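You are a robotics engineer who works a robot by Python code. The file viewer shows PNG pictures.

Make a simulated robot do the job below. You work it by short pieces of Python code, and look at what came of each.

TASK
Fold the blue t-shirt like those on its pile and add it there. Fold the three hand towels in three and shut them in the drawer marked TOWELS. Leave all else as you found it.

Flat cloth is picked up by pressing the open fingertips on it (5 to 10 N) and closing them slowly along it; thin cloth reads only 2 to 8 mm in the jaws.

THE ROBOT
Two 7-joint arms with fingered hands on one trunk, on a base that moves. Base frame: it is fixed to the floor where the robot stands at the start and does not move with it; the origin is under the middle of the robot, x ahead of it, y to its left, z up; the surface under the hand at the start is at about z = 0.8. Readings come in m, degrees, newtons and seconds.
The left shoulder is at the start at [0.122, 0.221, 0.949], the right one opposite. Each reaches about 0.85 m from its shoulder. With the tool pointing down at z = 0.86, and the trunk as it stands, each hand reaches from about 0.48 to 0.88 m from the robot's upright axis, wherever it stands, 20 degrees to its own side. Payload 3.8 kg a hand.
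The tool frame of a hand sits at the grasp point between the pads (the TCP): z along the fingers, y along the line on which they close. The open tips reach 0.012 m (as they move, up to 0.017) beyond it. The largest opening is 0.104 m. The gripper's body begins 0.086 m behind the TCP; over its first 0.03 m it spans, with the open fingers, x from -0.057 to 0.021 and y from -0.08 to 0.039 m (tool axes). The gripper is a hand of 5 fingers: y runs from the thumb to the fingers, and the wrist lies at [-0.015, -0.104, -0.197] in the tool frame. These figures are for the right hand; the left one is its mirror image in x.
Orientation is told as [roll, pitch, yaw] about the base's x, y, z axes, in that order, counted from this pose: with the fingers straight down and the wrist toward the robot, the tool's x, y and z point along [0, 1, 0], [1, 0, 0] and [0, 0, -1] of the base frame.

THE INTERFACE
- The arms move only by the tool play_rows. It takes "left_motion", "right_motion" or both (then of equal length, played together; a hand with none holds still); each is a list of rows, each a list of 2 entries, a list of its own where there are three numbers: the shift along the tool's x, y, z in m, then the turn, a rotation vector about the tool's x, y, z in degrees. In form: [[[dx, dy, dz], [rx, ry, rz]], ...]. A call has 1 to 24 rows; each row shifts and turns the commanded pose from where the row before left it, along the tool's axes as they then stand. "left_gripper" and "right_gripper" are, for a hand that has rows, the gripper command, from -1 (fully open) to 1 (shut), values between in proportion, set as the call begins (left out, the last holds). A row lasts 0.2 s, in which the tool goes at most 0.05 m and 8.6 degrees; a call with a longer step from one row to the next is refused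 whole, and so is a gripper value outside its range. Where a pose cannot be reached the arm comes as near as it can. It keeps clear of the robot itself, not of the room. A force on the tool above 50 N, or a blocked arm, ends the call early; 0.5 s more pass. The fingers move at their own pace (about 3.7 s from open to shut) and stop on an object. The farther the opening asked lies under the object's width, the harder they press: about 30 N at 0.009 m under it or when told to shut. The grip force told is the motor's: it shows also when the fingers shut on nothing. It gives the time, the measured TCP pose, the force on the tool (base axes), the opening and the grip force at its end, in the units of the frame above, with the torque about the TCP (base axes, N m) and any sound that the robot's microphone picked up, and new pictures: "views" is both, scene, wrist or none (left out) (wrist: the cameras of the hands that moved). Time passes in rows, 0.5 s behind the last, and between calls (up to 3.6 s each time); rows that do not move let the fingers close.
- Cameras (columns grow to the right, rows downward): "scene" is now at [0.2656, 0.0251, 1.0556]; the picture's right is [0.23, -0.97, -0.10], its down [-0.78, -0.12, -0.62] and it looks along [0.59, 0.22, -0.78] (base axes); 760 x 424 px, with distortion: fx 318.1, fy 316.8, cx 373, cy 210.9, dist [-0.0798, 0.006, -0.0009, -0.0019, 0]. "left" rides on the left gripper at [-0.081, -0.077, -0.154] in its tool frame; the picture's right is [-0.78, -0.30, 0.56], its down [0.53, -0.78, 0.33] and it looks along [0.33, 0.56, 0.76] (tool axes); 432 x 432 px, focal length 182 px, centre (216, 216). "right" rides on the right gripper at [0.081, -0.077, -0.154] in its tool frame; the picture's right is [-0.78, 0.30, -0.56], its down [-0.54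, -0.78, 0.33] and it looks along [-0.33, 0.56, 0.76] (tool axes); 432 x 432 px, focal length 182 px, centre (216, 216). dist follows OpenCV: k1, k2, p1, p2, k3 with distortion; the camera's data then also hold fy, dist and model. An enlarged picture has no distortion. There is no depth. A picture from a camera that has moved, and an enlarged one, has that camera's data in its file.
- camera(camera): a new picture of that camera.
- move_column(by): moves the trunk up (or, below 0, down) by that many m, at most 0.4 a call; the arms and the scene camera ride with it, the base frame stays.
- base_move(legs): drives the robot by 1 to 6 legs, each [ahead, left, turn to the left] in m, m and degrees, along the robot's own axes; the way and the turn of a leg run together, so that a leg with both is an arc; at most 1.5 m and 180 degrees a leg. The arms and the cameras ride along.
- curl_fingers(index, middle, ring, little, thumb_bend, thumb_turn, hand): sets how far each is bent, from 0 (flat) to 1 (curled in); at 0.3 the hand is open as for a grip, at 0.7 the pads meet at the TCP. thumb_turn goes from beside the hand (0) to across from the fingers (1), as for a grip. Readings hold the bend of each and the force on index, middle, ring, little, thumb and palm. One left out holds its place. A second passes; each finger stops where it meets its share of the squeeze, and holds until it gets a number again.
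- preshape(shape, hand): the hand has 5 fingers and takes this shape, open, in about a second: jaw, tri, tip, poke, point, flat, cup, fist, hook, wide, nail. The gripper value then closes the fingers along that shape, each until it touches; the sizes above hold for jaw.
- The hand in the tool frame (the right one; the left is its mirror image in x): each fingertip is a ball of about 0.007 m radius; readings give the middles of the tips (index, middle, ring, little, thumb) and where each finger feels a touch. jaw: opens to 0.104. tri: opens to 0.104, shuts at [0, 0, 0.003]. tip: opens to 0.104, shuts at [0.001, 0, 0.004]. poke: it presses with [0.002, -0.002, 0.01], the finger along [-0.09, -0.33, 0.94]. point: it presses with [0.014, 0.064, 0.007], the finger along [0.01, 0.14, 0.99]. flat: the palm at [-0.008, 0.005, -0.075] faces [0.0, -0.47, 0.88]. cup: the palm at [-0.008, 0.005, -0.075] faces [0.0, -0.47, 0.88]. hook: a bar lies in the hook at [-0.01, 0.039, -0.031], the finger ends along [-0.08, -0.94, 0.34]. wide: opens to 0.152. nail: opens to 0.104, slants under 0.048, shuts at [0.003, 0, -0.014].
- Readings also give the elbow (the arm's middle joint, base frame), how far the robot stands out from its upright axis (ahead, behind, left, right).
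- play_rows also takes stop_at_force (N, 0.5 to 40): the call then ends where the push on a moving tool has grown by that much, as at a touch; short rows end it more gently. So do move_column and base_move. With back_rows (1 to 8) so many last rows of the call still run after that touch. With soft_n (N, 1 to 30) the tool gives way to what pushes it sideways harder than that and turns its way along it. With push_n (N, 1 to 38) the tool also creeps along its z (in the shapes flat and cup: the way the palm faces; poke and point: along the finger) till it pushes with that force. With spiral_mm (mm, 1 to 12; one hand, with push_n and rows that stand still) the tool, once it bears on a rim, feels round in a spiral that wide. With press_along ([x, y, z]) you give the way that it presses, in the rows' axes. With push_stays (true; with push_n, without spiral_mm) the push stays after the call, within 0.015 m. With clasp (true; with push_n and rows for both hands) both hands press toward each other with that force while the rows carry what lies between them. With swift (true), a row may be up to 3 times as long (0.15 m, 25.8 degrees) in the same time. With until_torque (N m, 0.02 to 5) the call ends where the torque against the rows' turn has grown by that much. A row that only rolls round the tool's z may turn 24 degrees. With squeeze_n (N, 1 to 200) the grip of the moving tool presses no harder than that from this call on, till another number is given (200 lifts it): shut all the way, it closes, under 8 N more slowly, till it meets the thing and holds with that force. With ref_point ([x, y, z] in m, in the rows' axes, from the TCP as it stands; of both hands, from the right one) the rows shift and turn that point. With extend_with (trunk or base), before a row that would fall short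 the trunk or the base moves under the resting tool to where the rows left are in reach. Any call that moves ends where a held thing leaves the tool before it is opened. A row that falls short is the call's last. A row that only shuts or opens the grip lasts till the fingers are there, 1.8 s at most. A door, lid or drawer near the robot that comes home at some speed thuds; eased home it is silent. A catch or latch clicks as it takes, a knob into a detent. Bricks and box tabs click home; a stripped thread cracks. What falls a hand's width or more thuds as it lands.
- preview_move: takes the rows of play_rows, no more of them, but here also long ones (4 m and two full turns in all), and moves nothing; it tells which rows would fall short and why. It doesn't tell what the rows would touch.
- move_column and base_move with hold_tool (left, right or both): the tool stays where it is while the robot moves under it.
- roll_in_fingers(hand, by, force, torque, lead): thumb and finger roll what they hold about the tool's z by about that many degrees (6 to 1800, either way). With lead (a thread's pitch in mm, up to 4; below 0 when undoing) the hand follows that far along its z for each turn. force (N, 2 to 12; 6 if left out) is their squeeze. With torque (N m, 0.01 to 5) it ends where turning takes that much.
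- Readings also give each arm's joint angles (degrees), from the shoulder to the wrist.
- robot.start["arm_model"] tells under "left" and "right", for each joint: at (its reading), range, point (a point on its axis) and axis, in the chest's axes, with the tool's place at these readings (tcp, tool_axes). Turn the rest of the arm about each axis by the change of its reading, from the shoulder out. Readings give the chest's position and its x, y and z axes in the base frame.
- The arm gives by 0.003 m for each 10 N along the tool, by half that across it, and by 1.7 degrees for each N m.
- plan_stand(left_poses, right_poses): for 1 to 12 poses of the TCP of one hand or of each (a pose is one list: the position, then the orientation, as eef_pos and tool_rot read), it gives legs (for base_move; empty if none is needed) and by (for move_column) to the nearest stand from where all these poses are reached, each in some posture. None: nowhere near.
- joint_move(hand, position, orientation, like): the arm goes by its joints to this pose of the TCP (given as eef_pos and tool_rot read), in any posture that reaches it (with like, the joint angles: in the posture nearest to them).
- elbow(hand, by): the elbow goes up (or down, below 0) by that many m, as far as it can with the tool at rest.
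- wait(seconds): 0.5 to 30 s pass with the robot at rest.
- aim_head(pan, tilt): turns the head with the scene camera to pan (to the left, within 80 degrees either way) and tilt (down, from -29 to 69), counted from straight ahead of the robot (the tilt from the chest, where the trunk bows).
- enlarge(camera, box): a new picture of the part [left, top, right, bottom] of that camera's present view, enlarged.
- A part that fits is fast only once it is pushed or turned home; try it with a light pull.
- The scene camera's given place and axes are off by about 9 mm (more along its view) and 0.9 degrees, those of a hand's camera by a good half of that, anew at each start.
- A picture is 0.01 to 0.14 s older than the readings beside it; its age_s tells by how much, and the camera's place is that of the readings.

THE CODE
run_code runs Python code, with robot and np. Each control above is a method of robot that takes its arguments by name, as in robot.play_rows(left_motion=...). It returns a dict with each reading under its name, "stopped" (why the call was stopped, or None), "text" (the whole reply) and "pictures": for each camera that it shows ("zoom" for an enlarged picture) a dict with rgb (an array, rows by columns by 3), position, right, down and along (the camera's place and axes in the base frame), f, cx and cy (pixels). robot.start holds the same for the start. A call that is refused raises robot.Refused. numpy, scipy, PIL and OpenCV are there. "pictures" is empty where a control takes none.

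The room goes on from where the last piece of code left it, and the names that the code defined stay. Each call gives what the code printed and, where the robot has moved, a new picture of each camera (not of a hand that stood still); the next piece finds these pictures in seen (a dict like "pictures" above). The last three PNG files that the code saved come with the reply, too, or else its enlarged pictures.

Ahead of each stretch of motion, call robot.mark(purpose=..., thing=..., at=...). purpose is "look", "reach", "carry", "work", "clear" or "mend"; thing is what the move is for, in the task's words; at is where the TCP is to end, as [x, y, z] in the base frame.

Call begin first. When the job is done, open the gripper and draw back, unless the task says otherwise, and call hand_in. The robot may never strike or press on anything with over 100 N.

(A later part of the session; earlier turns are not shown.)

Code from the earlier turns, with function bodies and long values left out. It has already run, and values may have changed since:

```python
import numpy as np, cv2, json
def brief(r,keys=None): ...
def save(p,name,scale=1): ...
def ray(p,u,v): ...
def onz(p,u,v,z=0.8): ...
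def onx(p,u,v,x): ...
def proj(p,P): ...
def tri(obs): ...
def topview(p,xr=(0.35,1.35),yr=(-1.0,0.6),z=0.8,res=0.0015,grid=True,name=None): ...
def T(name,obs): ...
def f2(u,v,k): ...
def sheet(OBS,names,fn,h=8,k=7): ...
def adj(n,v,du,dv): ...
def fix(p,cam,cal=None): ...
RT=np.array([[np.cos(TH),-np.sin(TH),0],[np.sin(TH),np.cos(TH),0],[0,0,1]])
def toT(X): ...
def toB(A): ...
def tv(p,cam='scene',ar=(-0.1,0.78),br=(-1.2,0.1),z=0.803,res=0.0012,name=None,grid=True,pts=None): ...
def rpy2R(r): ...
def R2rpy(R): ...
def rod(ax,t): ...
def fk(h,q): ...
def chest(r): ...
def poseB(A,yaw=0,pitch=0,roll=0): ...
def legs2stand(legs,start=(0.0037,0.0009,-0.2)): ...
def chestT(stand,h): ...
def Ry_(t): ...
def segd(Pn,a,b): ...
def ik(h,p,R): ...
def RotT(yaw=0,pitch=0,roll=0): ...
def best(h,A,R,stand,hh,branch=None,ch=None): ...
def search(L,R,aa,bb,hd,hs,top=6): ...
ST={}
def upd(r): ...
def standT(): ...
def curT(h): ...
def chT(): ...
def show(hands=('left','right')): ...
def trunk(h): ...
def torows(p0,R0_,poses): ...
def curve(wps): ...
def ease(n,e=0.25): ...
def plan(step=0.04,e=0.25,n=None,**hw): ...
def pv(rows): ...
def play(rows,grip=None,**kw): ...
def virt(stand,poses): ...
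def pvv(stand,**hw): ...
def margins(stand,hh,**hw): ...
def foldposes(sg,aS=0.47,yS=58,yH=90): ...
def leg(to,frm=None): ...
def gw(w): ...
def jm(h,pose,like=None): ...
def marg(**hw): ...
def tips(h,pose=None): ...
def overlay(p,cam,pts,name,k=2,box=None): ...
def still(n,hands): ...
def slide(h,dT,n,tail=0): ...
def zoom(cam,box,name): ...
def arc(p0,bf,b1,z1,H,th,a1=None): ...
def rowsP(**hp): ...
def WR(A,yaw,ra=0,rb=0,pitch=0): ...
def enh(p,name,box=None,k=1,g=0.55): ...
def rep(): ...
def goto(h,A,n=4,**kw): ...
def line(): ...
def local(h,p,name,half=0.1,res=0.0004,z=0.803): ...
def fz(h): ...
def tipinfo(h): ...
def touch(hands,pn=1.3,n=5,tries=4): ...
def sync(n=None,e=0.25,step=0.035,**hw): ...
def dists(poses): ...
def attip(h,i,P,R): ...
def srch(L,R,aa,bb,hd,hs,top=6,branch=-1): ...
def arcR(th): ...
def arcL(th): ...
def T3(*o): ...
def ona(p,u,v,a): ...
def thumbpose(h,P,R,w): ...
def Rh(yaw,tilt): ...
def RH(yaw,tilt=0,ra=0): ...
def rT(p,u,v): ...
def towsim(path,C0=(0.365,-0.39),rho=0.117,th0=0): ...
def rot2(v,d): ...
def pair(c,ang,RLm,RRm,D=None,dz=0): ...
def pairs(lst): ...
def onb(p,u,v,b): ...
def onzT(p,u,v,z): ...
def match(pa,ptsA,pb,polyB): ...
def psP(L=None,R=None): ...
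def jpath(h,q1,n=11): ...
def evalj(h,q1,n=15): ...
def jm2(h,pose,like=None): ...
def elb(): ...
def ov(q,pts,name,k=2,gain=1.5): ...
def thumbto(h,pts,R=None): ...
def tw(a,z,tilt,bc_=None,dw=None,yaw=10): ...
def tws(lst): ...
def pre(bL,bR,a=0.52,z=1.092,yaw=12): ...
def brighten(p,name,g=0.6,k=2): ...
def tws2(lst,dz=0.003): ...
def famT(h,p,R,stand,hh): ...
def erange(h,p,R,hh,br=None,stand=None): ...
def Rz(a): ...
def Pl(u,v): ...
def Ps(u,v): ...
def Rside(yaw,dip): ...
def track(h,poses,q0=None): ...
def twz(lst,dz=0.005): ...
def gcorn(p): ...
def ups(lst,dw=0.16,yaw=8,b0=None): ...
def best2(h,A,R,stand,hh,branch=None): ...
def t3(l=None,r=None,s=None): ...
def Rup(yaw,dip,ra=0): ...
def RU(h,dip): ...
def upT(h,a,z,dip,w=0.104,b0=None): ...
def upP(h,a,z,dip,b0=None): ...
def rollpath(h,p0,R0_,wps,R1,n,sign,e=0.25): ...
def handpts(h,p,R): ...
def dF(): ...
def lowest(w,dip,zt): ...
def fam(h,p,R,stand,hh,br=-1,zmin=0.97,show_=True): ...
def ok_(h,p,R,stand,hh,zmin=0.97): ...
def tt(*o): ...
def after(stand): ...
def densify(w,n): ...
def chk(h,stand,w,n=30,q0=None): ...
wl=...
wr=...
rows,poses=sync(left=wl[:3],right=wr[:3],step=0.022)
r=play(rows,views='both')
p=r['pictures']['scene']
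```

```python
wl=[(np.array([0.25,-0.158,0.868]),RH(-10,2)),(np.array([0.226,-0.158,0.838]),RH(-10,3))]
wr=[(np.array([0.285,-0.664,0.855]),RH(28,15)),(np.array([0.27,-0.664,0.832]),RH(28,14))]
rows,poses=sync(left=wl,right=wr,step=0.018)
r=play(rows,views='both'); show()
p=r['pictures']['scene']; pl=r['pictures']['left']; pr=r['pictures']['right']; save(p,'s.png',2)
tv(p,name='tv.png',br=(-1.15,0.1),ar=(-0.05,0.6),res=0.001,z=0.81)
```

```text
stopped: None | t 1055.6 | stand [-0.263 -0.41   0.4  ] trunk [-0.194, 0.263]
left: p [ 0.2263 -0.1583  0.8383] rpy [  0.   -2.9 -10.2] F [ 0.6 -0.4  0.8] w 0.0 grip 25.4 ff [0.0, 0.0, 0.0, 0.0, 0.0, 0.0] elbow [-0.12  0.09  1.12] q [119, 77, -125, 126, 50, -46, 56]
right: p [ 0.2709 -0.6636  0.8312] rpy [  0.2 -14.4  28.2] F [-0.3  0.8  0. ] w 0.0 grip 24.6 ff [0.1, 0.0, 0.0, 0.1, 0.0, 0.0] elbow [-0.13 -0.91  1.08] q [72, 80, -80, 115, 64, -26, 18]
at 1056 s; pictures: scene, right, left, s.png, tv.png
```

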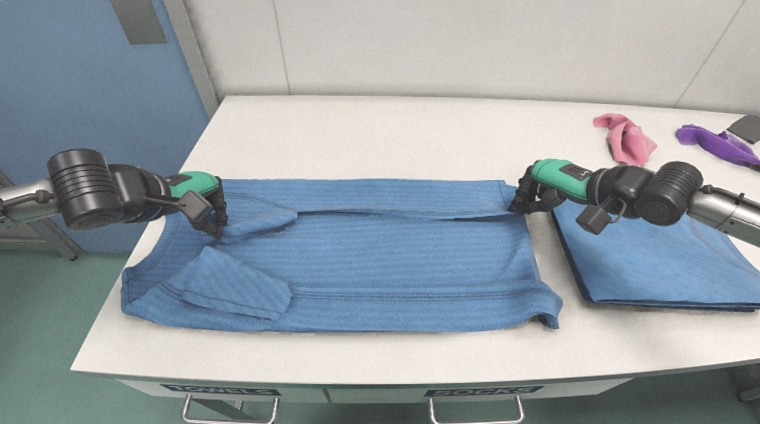

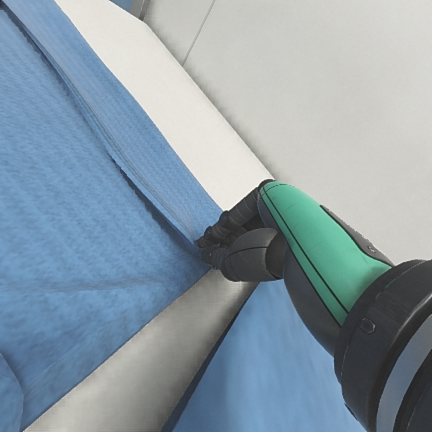

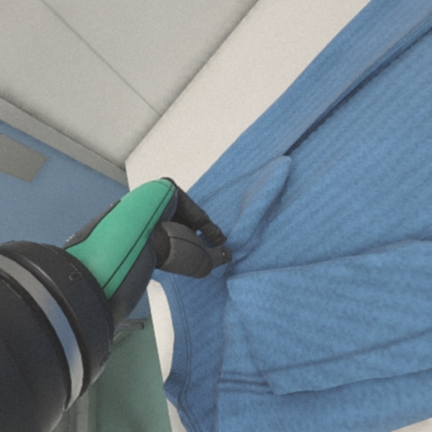

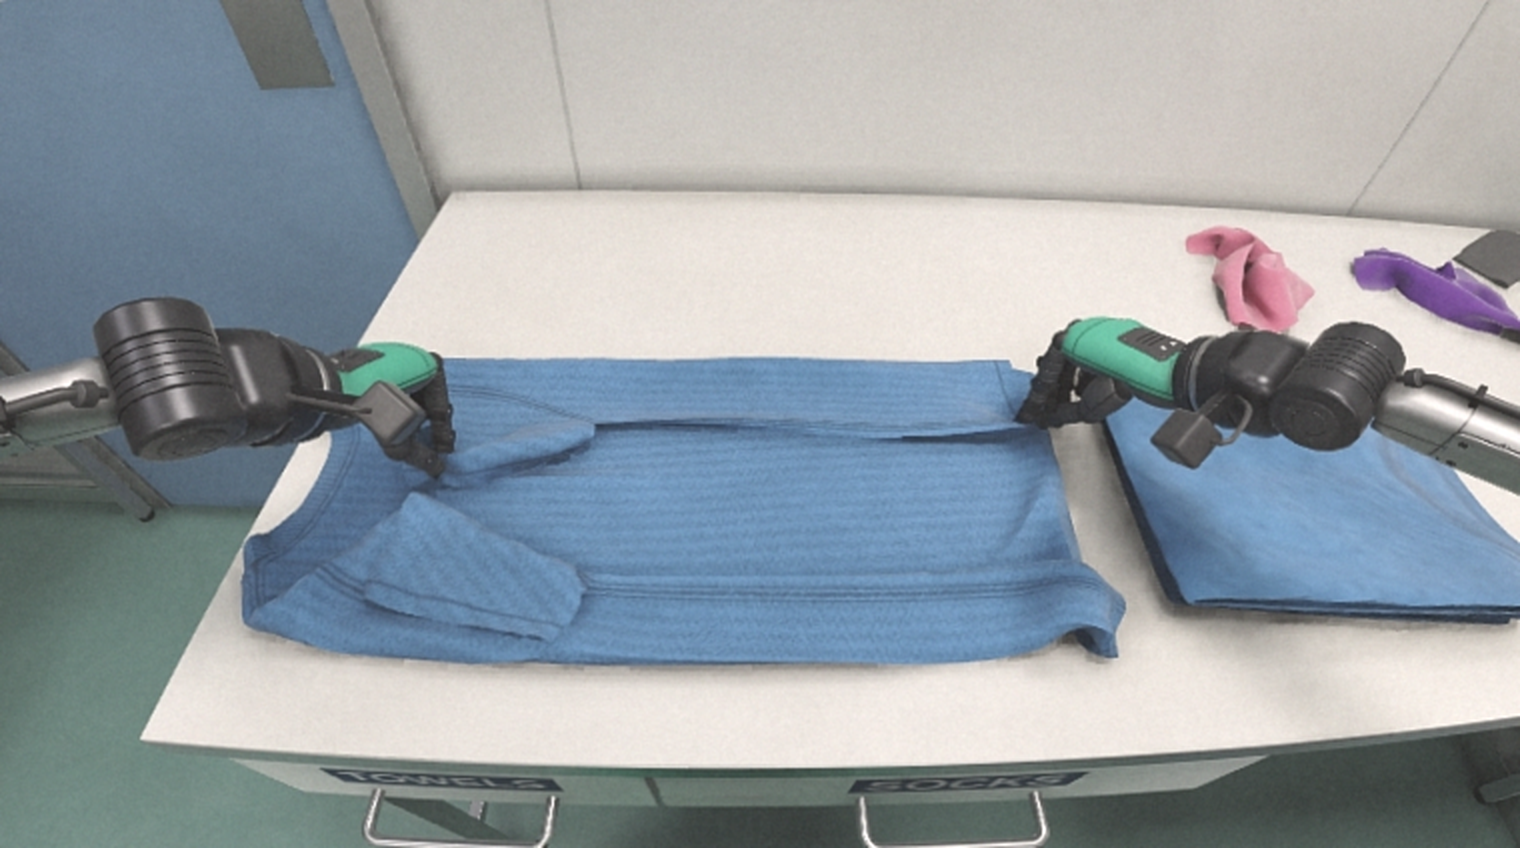

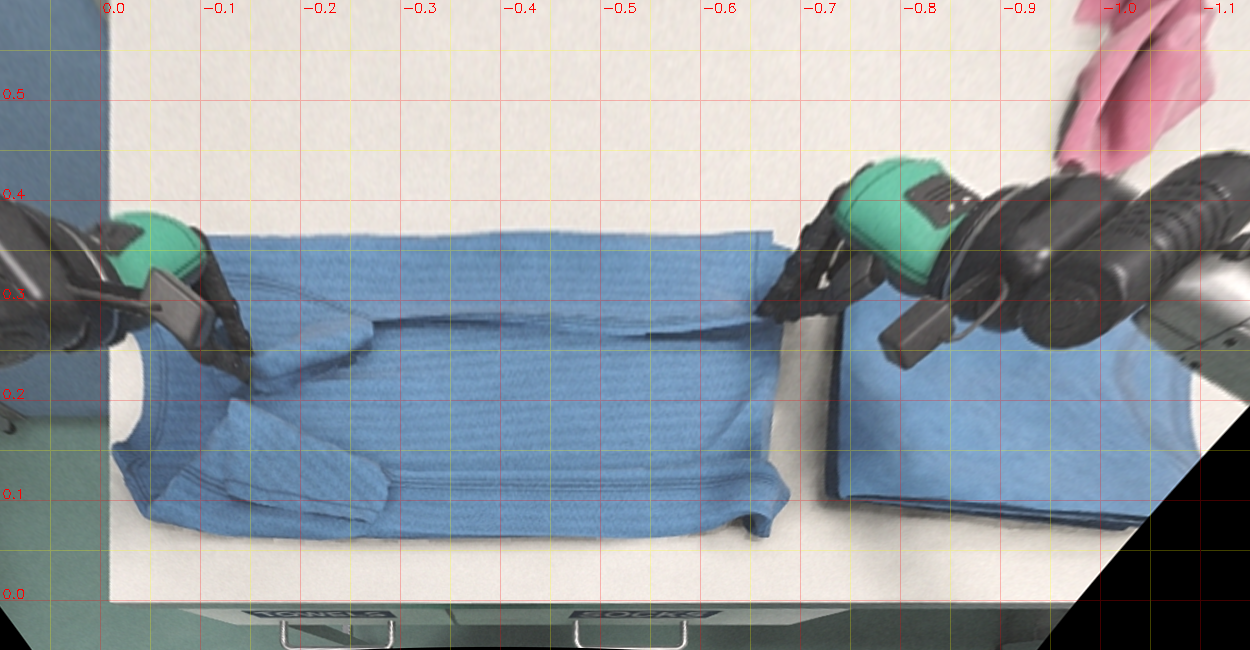

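```python
wl=[(np.array([0.21,-0.158,0.831]),RH(-10,3))]
wr=[(np.array([0.25,-0.666,0.826]),RH(28,12))]
rows,poses=sync(4,left=wl,right=wr)
r=play(rows,views='both'); show()
p=r['pictures']['scene']; pl=r['pictures']['left']; pr=r['pictures']['right']
tv(p,name='tv.png',br=(-1.15,0.1),ar=(-0.05,0.6),res=0.001,z=0.81)
z1=zoom('scene',(460,160,600,250),'z1.png')
z2=zoom('scene',(150,165,320,270),'z2.png')
```

```text
stopped: None | t 1057.0 | stand [-0.263 -0.41   0.4  ] trunk [-0.194, 0.263]
left: p [ 0.2098 -0.1575  0.8307] rpy [  0.   -2.9 -10.2] F [ 0.6 -0.4  0.5] w 0.0 grip 24.7 ff [0.0, 0.1, 0.0, 0.0, 0.0, 0.0] elbow [-0.13  0.09  1.12] q [118, 80, -126, 129, 47, -46, 57]
right: p [ 0.2495 -0.6663  0.8263] rpy [ -0.3 -11.9  27.9] F [-0.4  0.8 -0.1] w 0.0 grip 25.1 ff [0.0, 0.1, 0.0, 0.0, 0.0, 0.0] elbow [-0.14 -0.92  1.08] q [72, 82, -80, 119, 62, -28, 20]
at 1057 s; pictures: scene, right, left, tv.png, z1.png, z2.png
```

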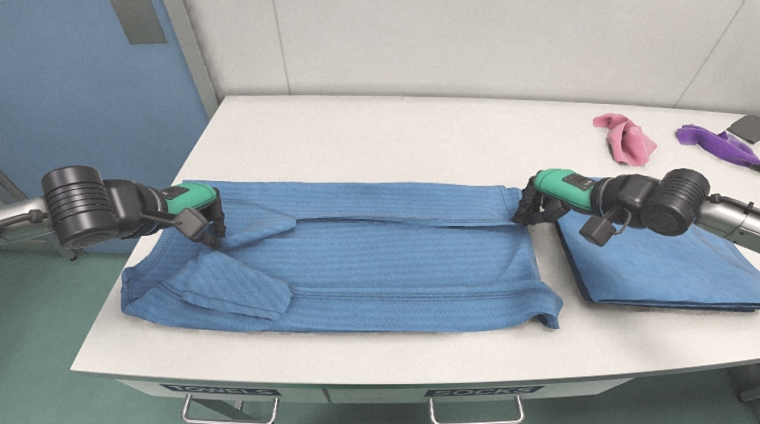

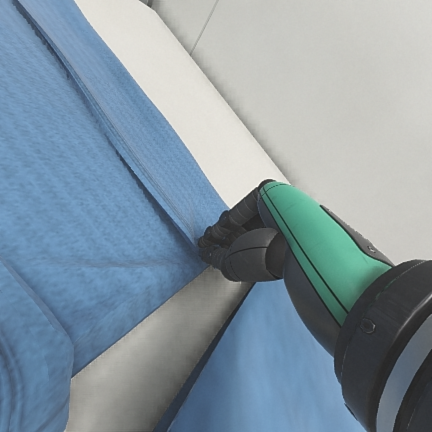

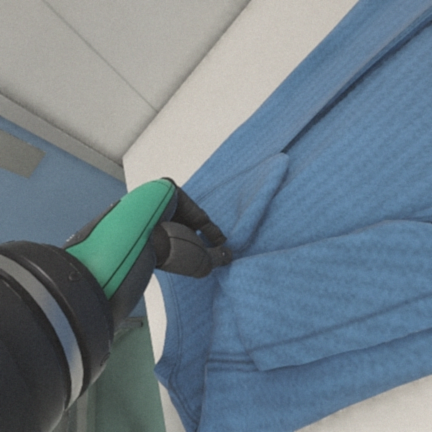

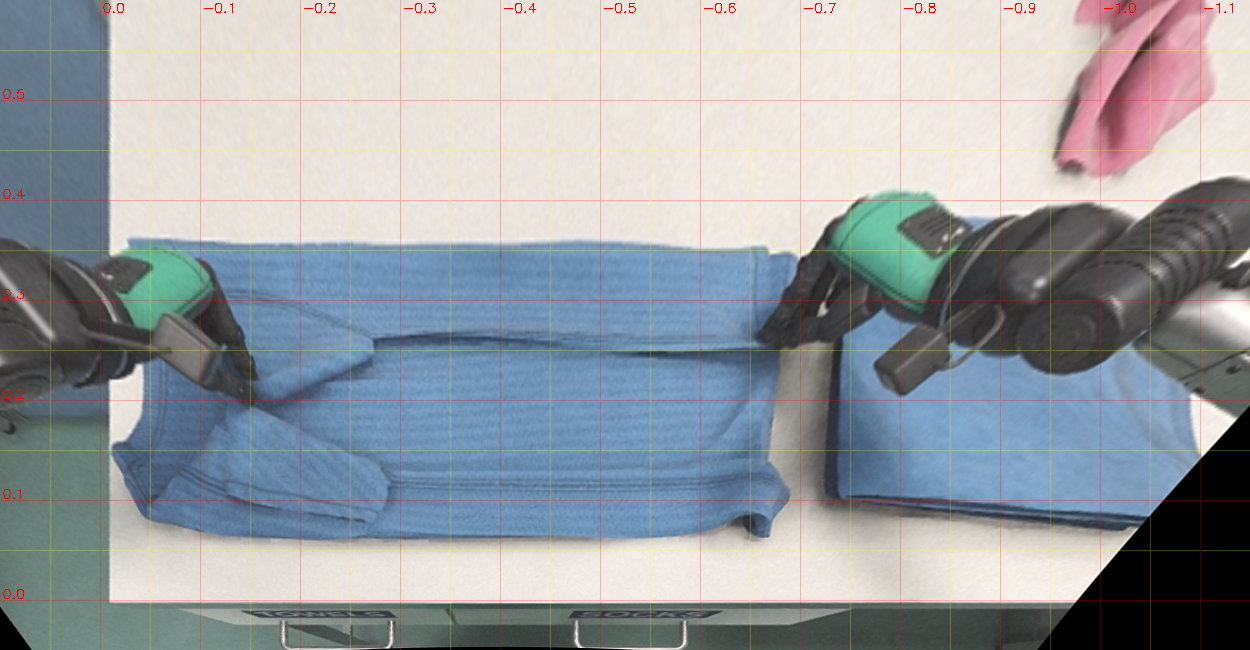

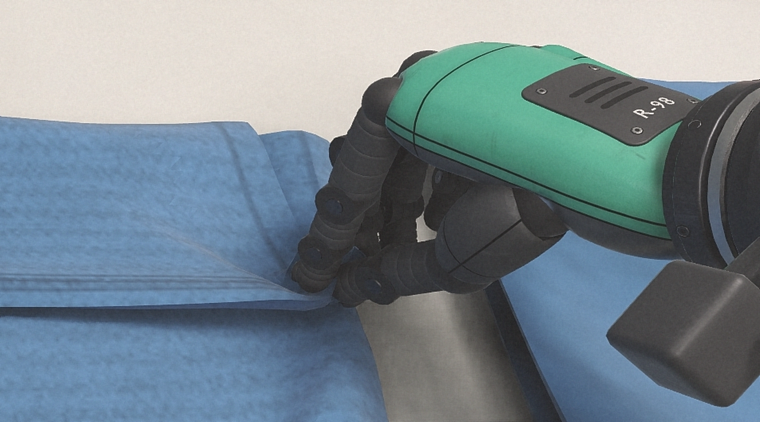

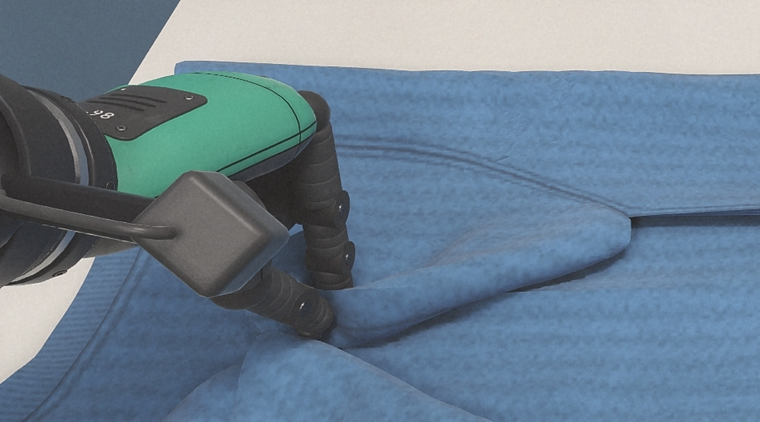

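```python
robot.mark(purpose='clear',thing='blue t-shirt',at=[float(v) for v in toB([0.21,-0.158,0.88])])
rows={'left':slide('left',[0,0,0.002],2)+slide('left',[0,0,0.012],6),'right':slide('right',[0,0,0.002],2)+slide('right',[0,0,0.012],6)}
r=play(rows,grip={'left':gw(0.04),'right':gw(0.04)},views='both'); show()
z1=zoom('scene',(460,160,600,250),'z1.png')
z2=zoom('scene',(150,165,320,270),'z2.png')
print({k:v for k,v in ST.items() if 'stand' in k or 'out' in k})
```

```text
stopped: None | t 1059.1 | stand [-0.263 -0.41   0.4  ] trunk [-0.194, 0.263]
left: p [ 0.2094 -0.1572  0.8448] rpy [  0.   -2.9 -10.2] F [ 0.4 -0.4  0.5] w 0.0395 grip 0.0 ff [0.0, 0.0, 0.0, 0.0, 0.0, 0.1] elbow [-0.13  0.1   1.12] q [119, 81, -124, 130, 50, -48, 54]
right: p [ 0.2495 -0.666   0.8409] rpy [ -0.4 -11.8  28. ] F [-0.4  0.5  0.1] w 0.0416 grip 0.0 ff [0.0, 0.0, 0.1, 0.1, 0.0, 0.1] elbow [-0.14 -0.92  1.09] q [73, 83, -78, 120, 64, -30, 19]
{'stands out': [0.58, 0.33, 0.58, 0.58], "left joints allow a turn about the tool's z of": [210.0, -120.0], "right joints allow a turn about the tool's z of": [150.0, 0.0], 'right hand out of reach, approached as far as the arm can': "row 20 (row 20: the arm would meet the robot's body; short by 0.003 m and 0.0 degrees)"}
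at 1059 s; pictures: scene, right, left, z1.png, z2.png
```

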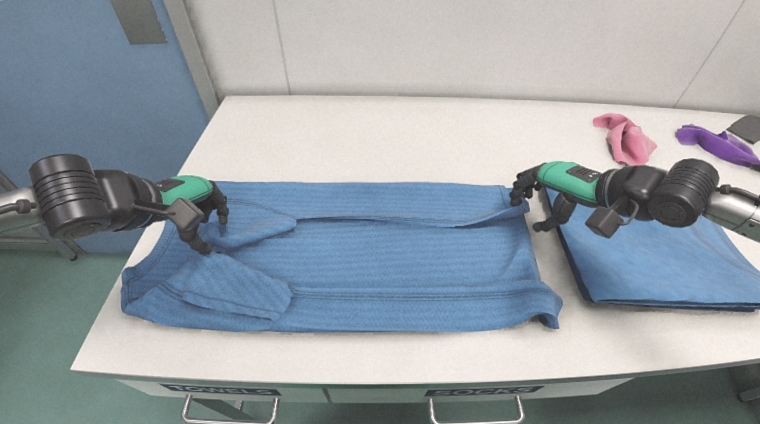

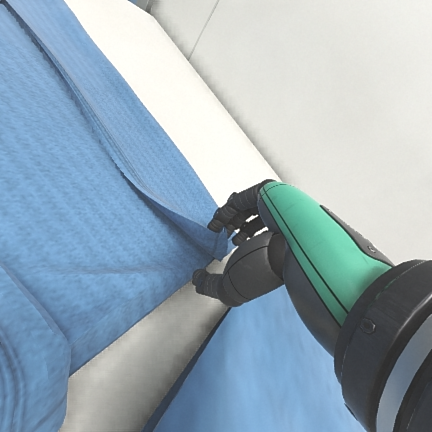

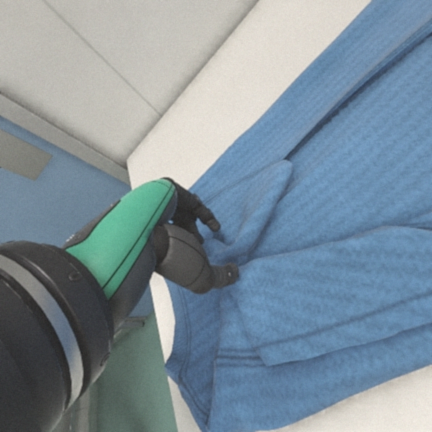

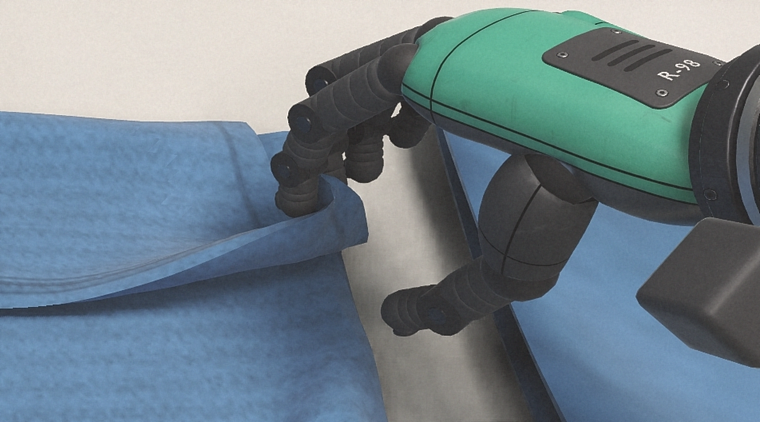

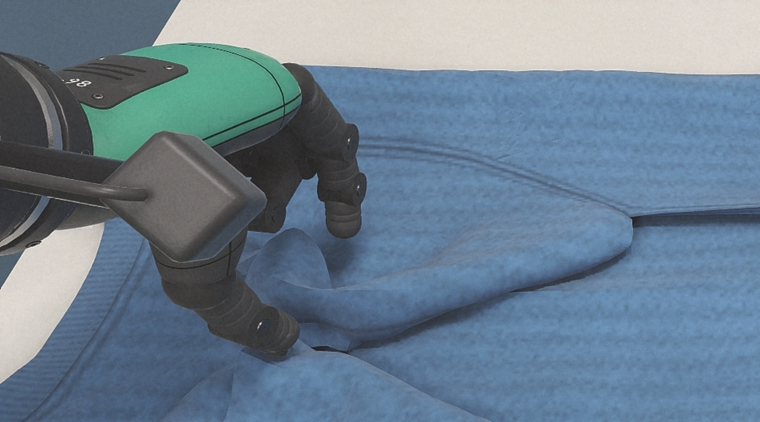

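```python
wl=[(np.array([0.209,-0.158,0.865]),RH(-12,3)),(np.array([0.21,-0.175,0.895]),RH(-20,3))]
wr=[(np.array([0.228,-0.667,0.841]),RH(28,12)),(np.array([0.208,-0.667,0.848]),RH(28,10))]
rows,poses=sync(6,left=wl,right=wr)
print(pv(rows)['text'][:60])
r=play(rows,views='both'); show()
z1=zoom('scene',(460,160,600,250),'z1.png')
z2=zoom('scene',(150,165,320,270),'z2.png')
```

```text
every row is in reach
left fingertips at the last pose, as n
stopped: None | t 1060.7 | stand [-0.263 -0.41   0.4  ] trunk [-0.194, 0.263]
left: p [ 0.2102 -0.1757  0.8951] rpy [  0.   -3.3 -19.8] F [ 0.3 -0.4  0.7] w 0.0395 grip 0.1 ff [0.0, 0.0, 0.1, 0.0, 0.0, 0.1] elbow [-0.14  0.1   1.12] q [123, 82, -119, 130, 65, -49, 38]
right: p [ 0.2084 -0.6671  0.8481] rpy [  0.  -10.1  28.1] F [-0.5  0.7 -0.1] w 0.0404 grip 0.0 ff [0.1, 0.0, 0.1, 0.1, 0.0, 0.1] elbow [-0.17 -0.92  1.1 ] q [72, 90, -78, 128, 64, -31, 21]
at 1061 s; pictures: scene, right, left, z1.png, z2.png
```

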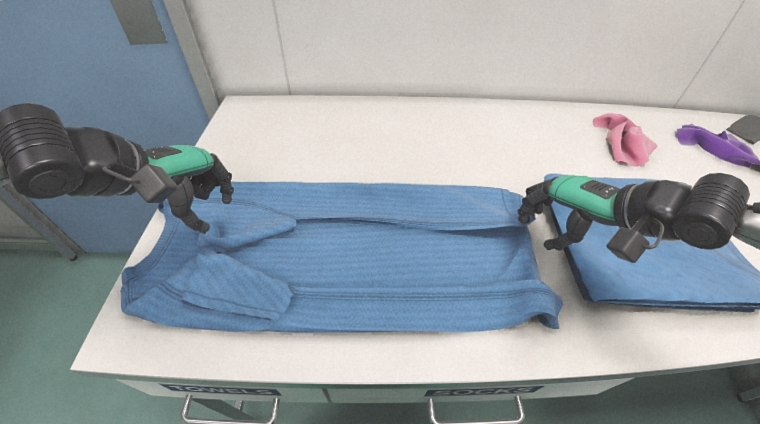

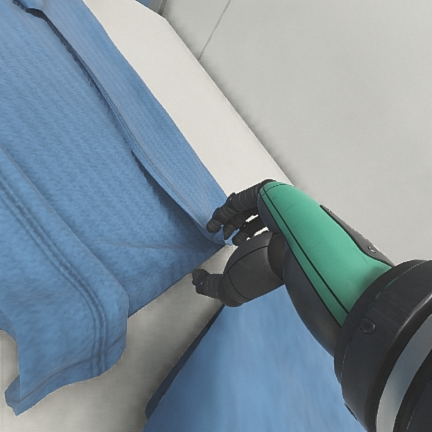

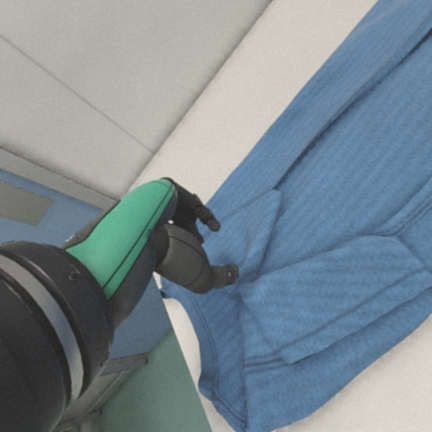

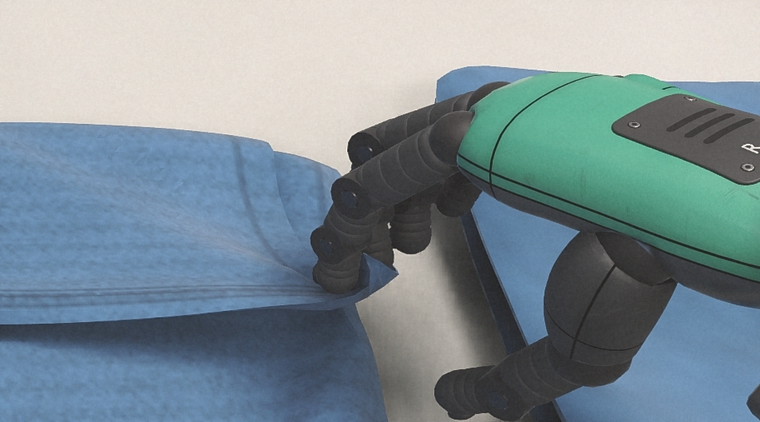

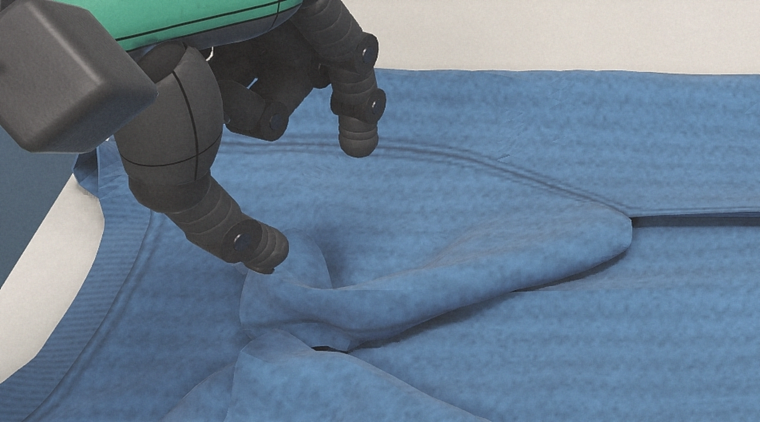

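```python
print({k:v for k,v in ST.items() if 'bend' in k or 'curl' in k})
robot.mark(purpose='mend',thing='blue t-shirt',at=[float(v) for v in toB(curT('right')[0])])
r=upd(robot.curl_fingers(middle=0.3,ring=0.3,little=0.3,hand='right')); show(['right'])
print(np.round(tips('right'),3))
z1=zoom('scene',(460,160,600,250),'z1.png')
z2=zoom('right',(160,160,300,300),'z2.png')
```

```text
{'left_bend': [0.54, 0.93, 0.95, 0.96, 0.55, 1.0], 'right_bend': [0.54, 0.54, 0.55, 0.55, 0.54, 1.0]}
stopped: None | t 1062.1 | stand [-0.263 -0.41   0.4  ] trunk [-0.194, 0.263]
right: p [ 0.2076 -0.6672  0.8476] rpy [  0.1 -10.2  28.1] F [-0.4  0.7  0. ] w 0.0408 grip 0.1 ff [0.0, 0.0, 0.0, 0.1, 0.0, 0.0] elbow [-0.17 -0.92  1.1 ] q [72, 90, -78, 128, 64, -31, 21]
[[ 0.228 -0.649  0.848]
 [ 0.264 -0.65   0.854]
 [ 0.27  -0.664  0.857]
 [ 0.269 -0.681  0.873]
 [ 0.184 -0.681  0.84 ]]
at 1062 s; pictures: scene, z1.png, z2.png
```

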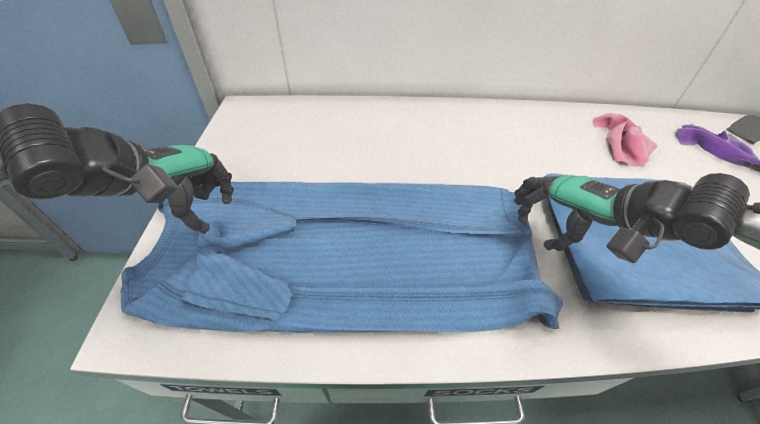

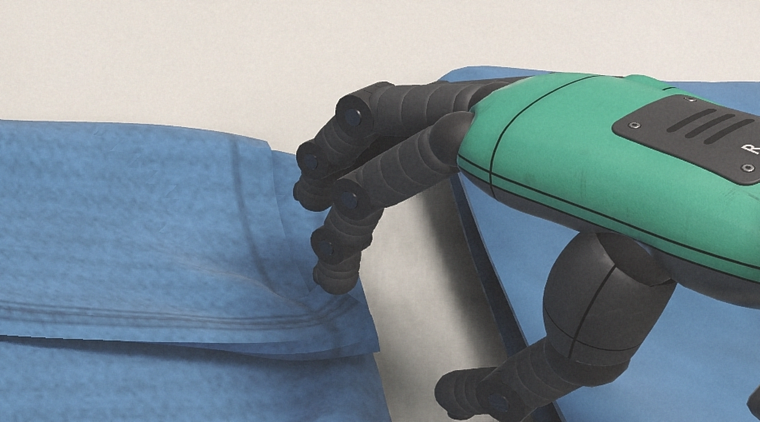

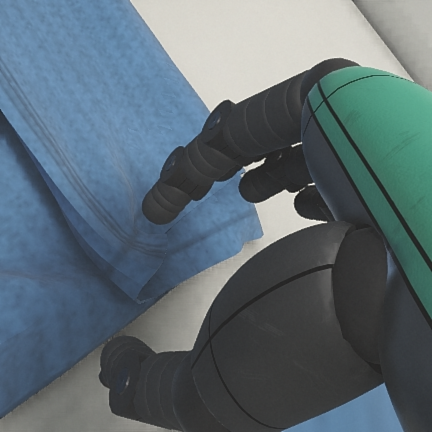

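```python
p=robot.camera(camera='scene')['pictures']['scene']; pr=robot.camera(camera='right')['pictures']['right']
tv(p,name='tv.png',br=(-1.15,0.05),ar=(-0.02,0.45),res=0.0009,z=0.81)
tv(p,name='tvp.png',br=(-1.15,-0.6),ar=(-0.02,0.45),res=0.0006,z=0.835)
save(pr,'r.png',2)
for st in [(-0.258,-0.55,0),(-0.265,-0.55,-10),(-0.275,-0.55,-20)]:
    print(st)
    for yaw in (-90,-60,-30,0):
        print('  Lnear',yaw,[ok_('left',[0.10,b,z],RH(yaw,t),st,0.13)[:2] for b,z,t in((-0.68,0.813,0),(-0.88,0.88,20),(-1.06,0.86,0),(-1.06,0.86,15),(-1.06,0.86,30))])
    for yaw in (90,60,30,0,-30,-60,-90):
        print('  Rfar',yaw,[ok_('right',[0.32,b,z],RH(yaw,t),st,0.13)[:2] for b,z,t in((-0.68,0.813,0),(-0.88,0.88,10),(-1.06,0.86,0),(-1.06,0.86,15))])
```

```text
(-0.258, -0.55, 0)
  Lnear -90 [(36, 0.41), (17, 0.5), (-99, 0.7), (-99, 0.66), (-99, 0.64)]
  Lnear -60 [(27, 0.38), (14, 0.47), (-99, 0.69), (-99, 0.64), (-27, 0.61)]
  Lnear -30 [(26, 0.37), (1, 0.49), (-99, 0.7), (-99, 0.67), (-99, 0.65)]
  Lnear 0 [(22, 0.4), (-17, 0.56), (-99, 0.74), (-99, 0.74), (-99, 0.74)]
  Rfar 90 [(48, 0.54), (27, 0.59), (-99, 0.67), (-99, 0.7)]
  Rfar 60 [(57, 0.49), (49, 0.52), (6, 0.62), (-99, 0.63)]
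  Rfar 30 [(45, 0.45), (46, 0.45), (53, 0.56), (56, 0.55)]
  Rfar 0 [(41, 0.43), (34, 0.41), (65, 0.52), (55, 0.48)]
  Rfar -30 [(36, 0.45), (33, 0.4), (57, 0.49), (46, 0.45)]
  Rfar -60 [(27, 0.5), (25, 0.44), (41, 0.5), (39, 0.47)]
  Rfar -90 [(21, 0.55), (16, 0.51), (29, 0.54), (23, 0.53)]
(-0.265, -0.55, -10)
  Lnear -90 [(28, 0.38), (30, 0.47), (-99, 0.68), (-99, 0.64), (-11, 0.61)]
  Lnear -60 [(20, 0.35), (25, 0.44), (-99, 0.66), (-25, 0.62), (-11, 0.59)]
  Lnear -30 [(20, 0.34), (11, 0.47), (-99, 0.68), (-99, 0.65), (-99, 0.63)]
  Lnear 0 [(27, 0.38), (-6, 0.54), (-99, 0.72), (-99, 0.72), (-99, 0.72)]
  Rfar 90 [(36, 0.59), (-99, 0.63), (-99, 0.7), (-99, 0.73)]
  Rfar 60 [(52, 0.54), (47, 0.56), (-99, 0.65), (-99, 0.66)]
  Rfar 30 [(55, 0.49), (58, 0.49), (28, 0.6), (42, 0.58)]
  Rfar 0 [(52, 0.48), (45, 0.45), (64, 0.55), (65, 0.52)]
  Rfar -30 [(39, 0.5), (44, 0.45), (58, 0.53), (56, 0.49)]
  Rfar -60 [(28, 0.54), (29, 0.49), (43, 0.54), (41, 0.51)]
  Rfar -90 [(15, 0.6), (20, 0.55), (31, 0.58), (26, 0.57)]
(-0.275, -0.55, -20)
  Lnear -90 [(21, 0.35), (44, 0.44), (-99, 0.65), (-3, 0.61), (8, 0.59)]
  Lnear -60 [(14, 0.32), (36, 0.41), (-99, 0.64), (-4, 0.59), (4, 0.57)]
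  Lnear -30 [(14, 0.32), (23, 0.44), (-99, 0.66), (-99, 0.63), (-18, 0.61)]
  Lnear 0 [(21, 0.35), (5, 0.52), (-99, 0.7), (-99, 0.69), (-99, 0.7)]
  Rfar 90 [(-99, 0.64), (-99, 0.68), (-99, 0.74), (-99, 0.77)]
  Rfar 60 [(30, 0.59), (17, 0.61), (-99, 0.69), (-99, 0.7)]
  Rfar 30 [(37, 0.54), (60, 0.54), (-99, 0.64), (3, 0.62)]
  Rfar 0 [(34, 0.53), (58, 0.5), (31, 0.59), (62, 0.56)]
  Rfar -30 [(26, 0.54), (48, 0.49), (50, 0.57), (65, 0.53)]
  Rfar -60 [(12, 0.59), (34, 0.54), (37, 0.59), (45, 0.56)]
  Rfar -90 [(-99, 0.64), (18, 0.6), (-99, 0.63), (4, 0.62)]
at 1062 s; pictures: tv.png, tvp.png, r.png
```

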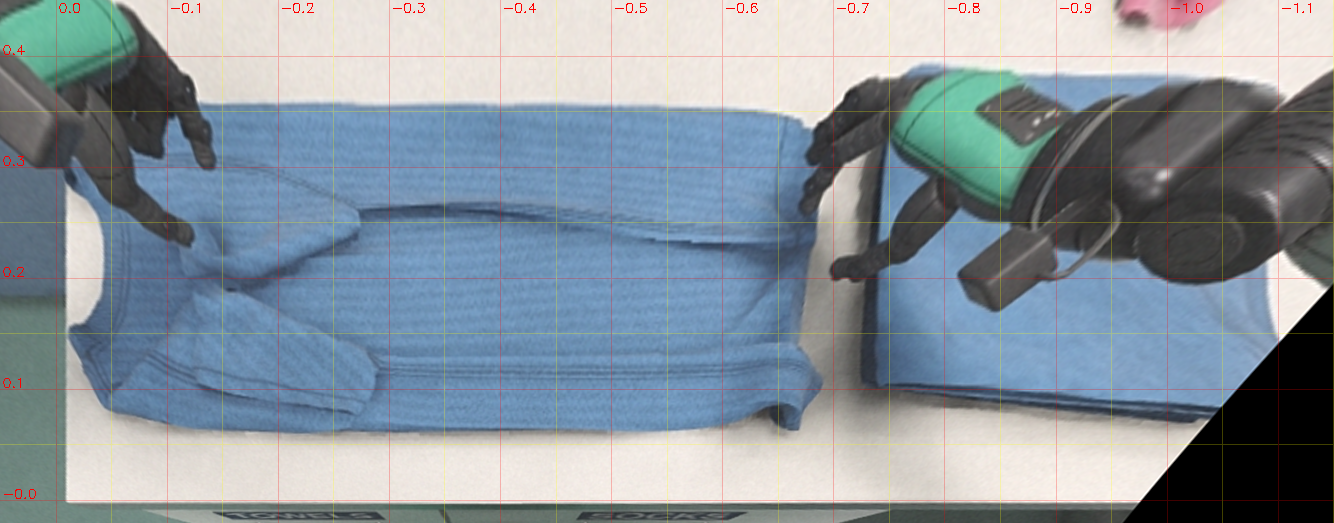

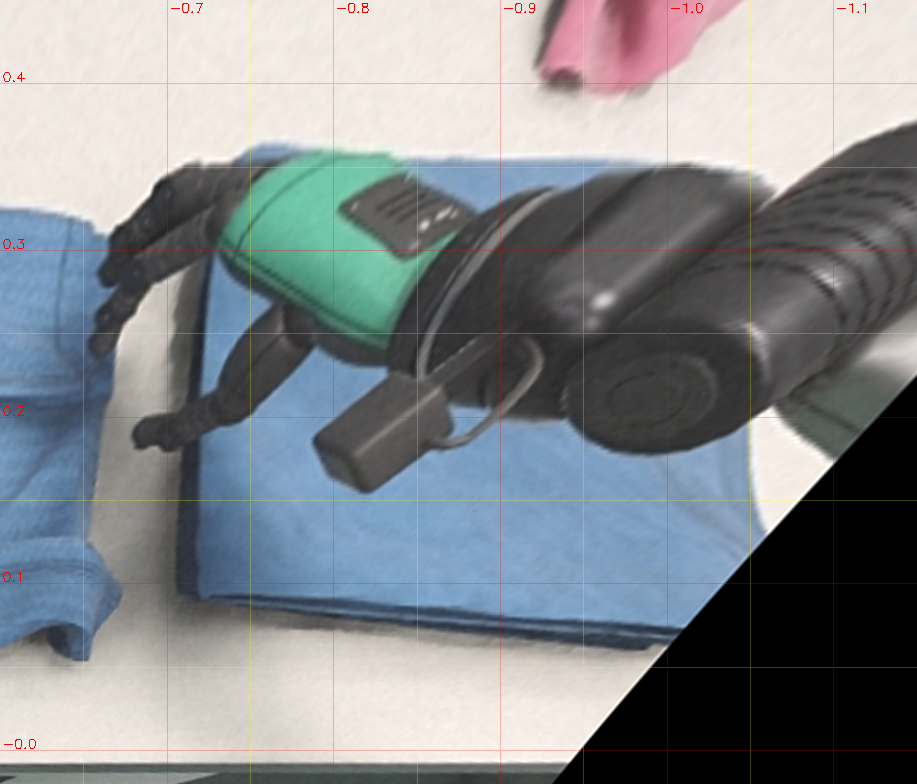

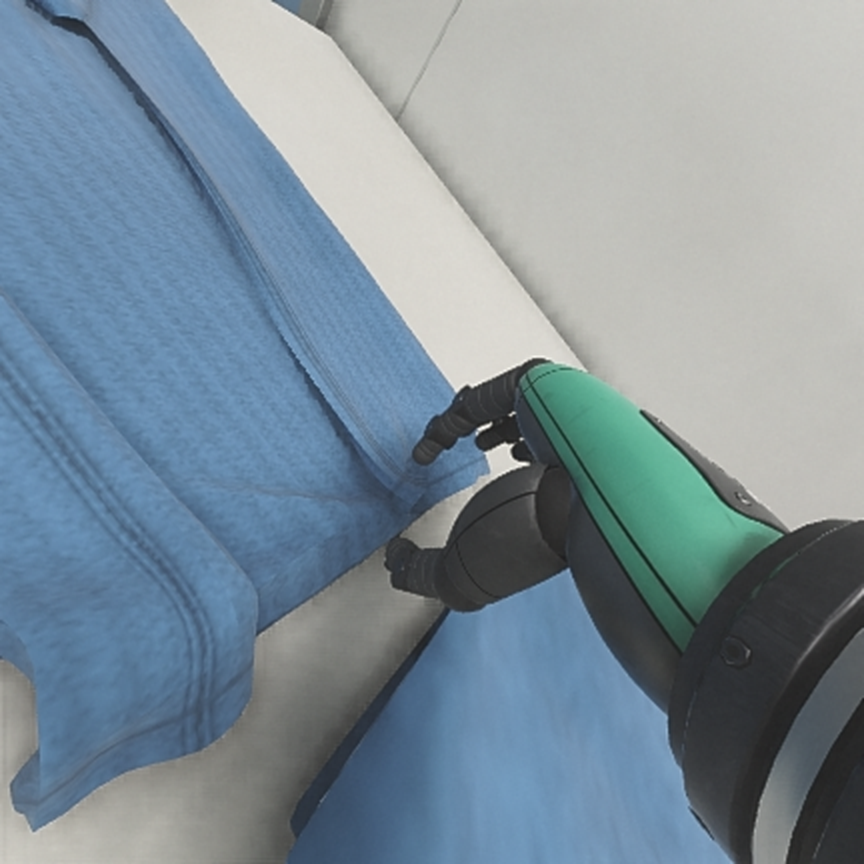

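```python
def bestpose(h,P,st,hh,yaws,tilts):
    o=[(ok_(h,P,RH(y,t),st,hh)[:2],y,t) for y in yaws for t in tilts]
    return max(o,key=lambda x:x[0][0])
for hh in (0.13,):
  for st in [(-0.258,-0.555,0),(-0.27,-0.555,-10),(-0.28,-0.54,-20),(-0.28,-0.51,-30),(-0.29,-0.48,-40),(-0.29,-0.55,-30)]:
    print(hh,st)
    print('   opt2 Lnear',bestpose('left',[0.095,-1.025,0.86],st,hh,(-90,-75,-60,-45),(0,15,30,45,60)),'Rfar',bestpose('right',[0.32,-1.035,0.86],st,hh,(-30,0,30),(0,15,30)))
    print('   opt1 Lfar',bestpose('left',[0.32,-1.035,0.86],st,hh,(-90,-75,-60,-45),(0,15,30,45,60)),'Rnear',bestpose('right',[0.095,-1.025,0.86],st,hh,(-60,-30,0,30),(0,15,30)))
def pose6(P,R): return [float(v) for v in toB(np.array(P))]+[float(v) for v in R2rpy(RT@R)]
r=robot.plan_stand(left_poses=[pose6([0.095,-1.025,0.86],RH(-75,30))],right_poses=[pose6([0.32,-1.035,0.86],RH(0,10))]); print(r['text'])
```

```text
0.13 (-0.258, -0.555, 0)
   opt2 Lnear ((-4, 0.57), -75, 45) Rfar ((60, 0.5), 0, 0)
   opt1 Lfar ((-99, 0.8), -90, 0) Rnear ((34, 0.4), 30, 30)
0.13 (-0.27, -0.555, -10)
   opt2 Lnear ((9, 0.55), -75, 45) Rfar ((65, 0.54), 0, 0)
   opt1 Lfar ((-99, 0.78), -90, 0) Rnear ((37, 0.42), 30, 30)
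0.13 (-0.28, -0.54, -20)
   opt2 Lnear ((18, 0.54), -75, 45) Rfar ((70, 0.53), 0, 30)
   opt1 Lfar ((-99, 0.76), -90, 0) Rnear ((47, 0.46), 30, 30)
0.13 (-0.28, -0.51, -30)
   opt2 Lnear ((27, 0.55), -90, 45) Rfar ((53, 0.55), -30, 30)
   opt1 Lfar ((-99, 0.74), -90, 0) Rnear ((55, 0.51), 30, 0)
0.13 (-0.29, -0.48, -40)
   opt2 Lnear ((37, 0.54), -90, 45) Rfar ((12, 0.61), -30, 30)
   opt1 Lfar ((3, 0.62), -60, 45) Rnear ((63, 0.52), 0, 0)
0.13 (-0.29, -0.55, -30)
   opt2 Lnear ((36, 0.52), -90, 45) Rfar ((54, 0.57), 0, 30)
   opt1 Lfar ((19, 0.61), -60, 45) Rnear ((55, 0.49), 30, 0)
legs: [[0.0, -0.15, 0.0], [0.0, 0.0, -15.0]]
by: -0.1
at 1062 s; pictures: scene
```

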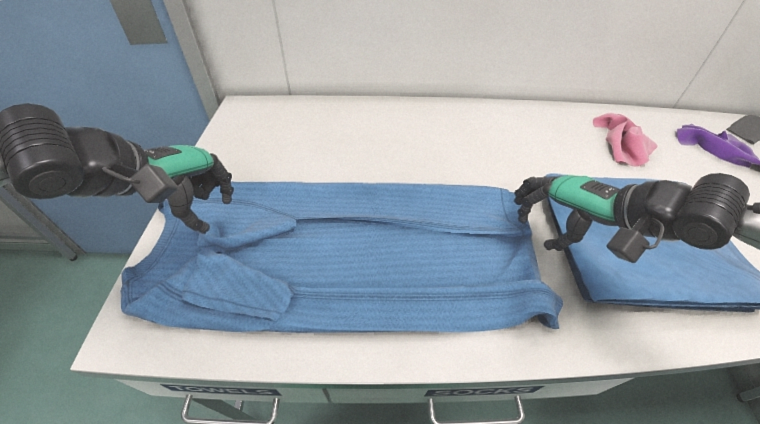

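```python
def legs2stand(legs):
    s=standT().copy()
    for l in legs:
        h=np.radians(s[2]); s[0]+=l[0]*np.cos(h)-l[1]*np.sin(h); s[1]+=l[0]*np.sin(h)+l[1]*np.cos(h); s[2]+=l[2]
    return np.round(s,3)
for b,y,t in [(-1.025,-75,15),(-1.025,-75,0),(-1.025,-90,-15),(-1.1,-75,0),(-1.2,-60,0),(-1.025,0,0),(-1.3,-60,0)]:
    r=robot.plan_stand(left_poses=[pose6([0.095,b,0.86],RH(y,t))],right_poses=[pose6([0.32,b,0.86],RH(-20,10))])
    print(b,y,t,r.get('legs'),r.get('by'), legs2stand(r['legs']) if r.get('legs') is not None else None)
```

```text
-1.025 -75 15 [[0.0, -0.15, 0.0], [0.0, 0.0, -30.0]] -0.1 [ -0.262  -0.56  -29.6  ]
-1.025 -75 0 [[0.0, -0.15, 0.0], [0.0, 0.0, -30.0]] -0.1 [ -0.262  -0.56  -29.6  ]
-1.025 -90 -15 [[0.0, -0.15, 0.0], [0.0, 0.0, -30.0]] -0.1 [ -0.262  -0.56  -29.6  ]
-1.1 -75 0 None None None
-1.2 -60 0 None None None
-1.025 0 0 None None None
-1.3 -60 0 None None None
at 1062 s; pictures: scene
```

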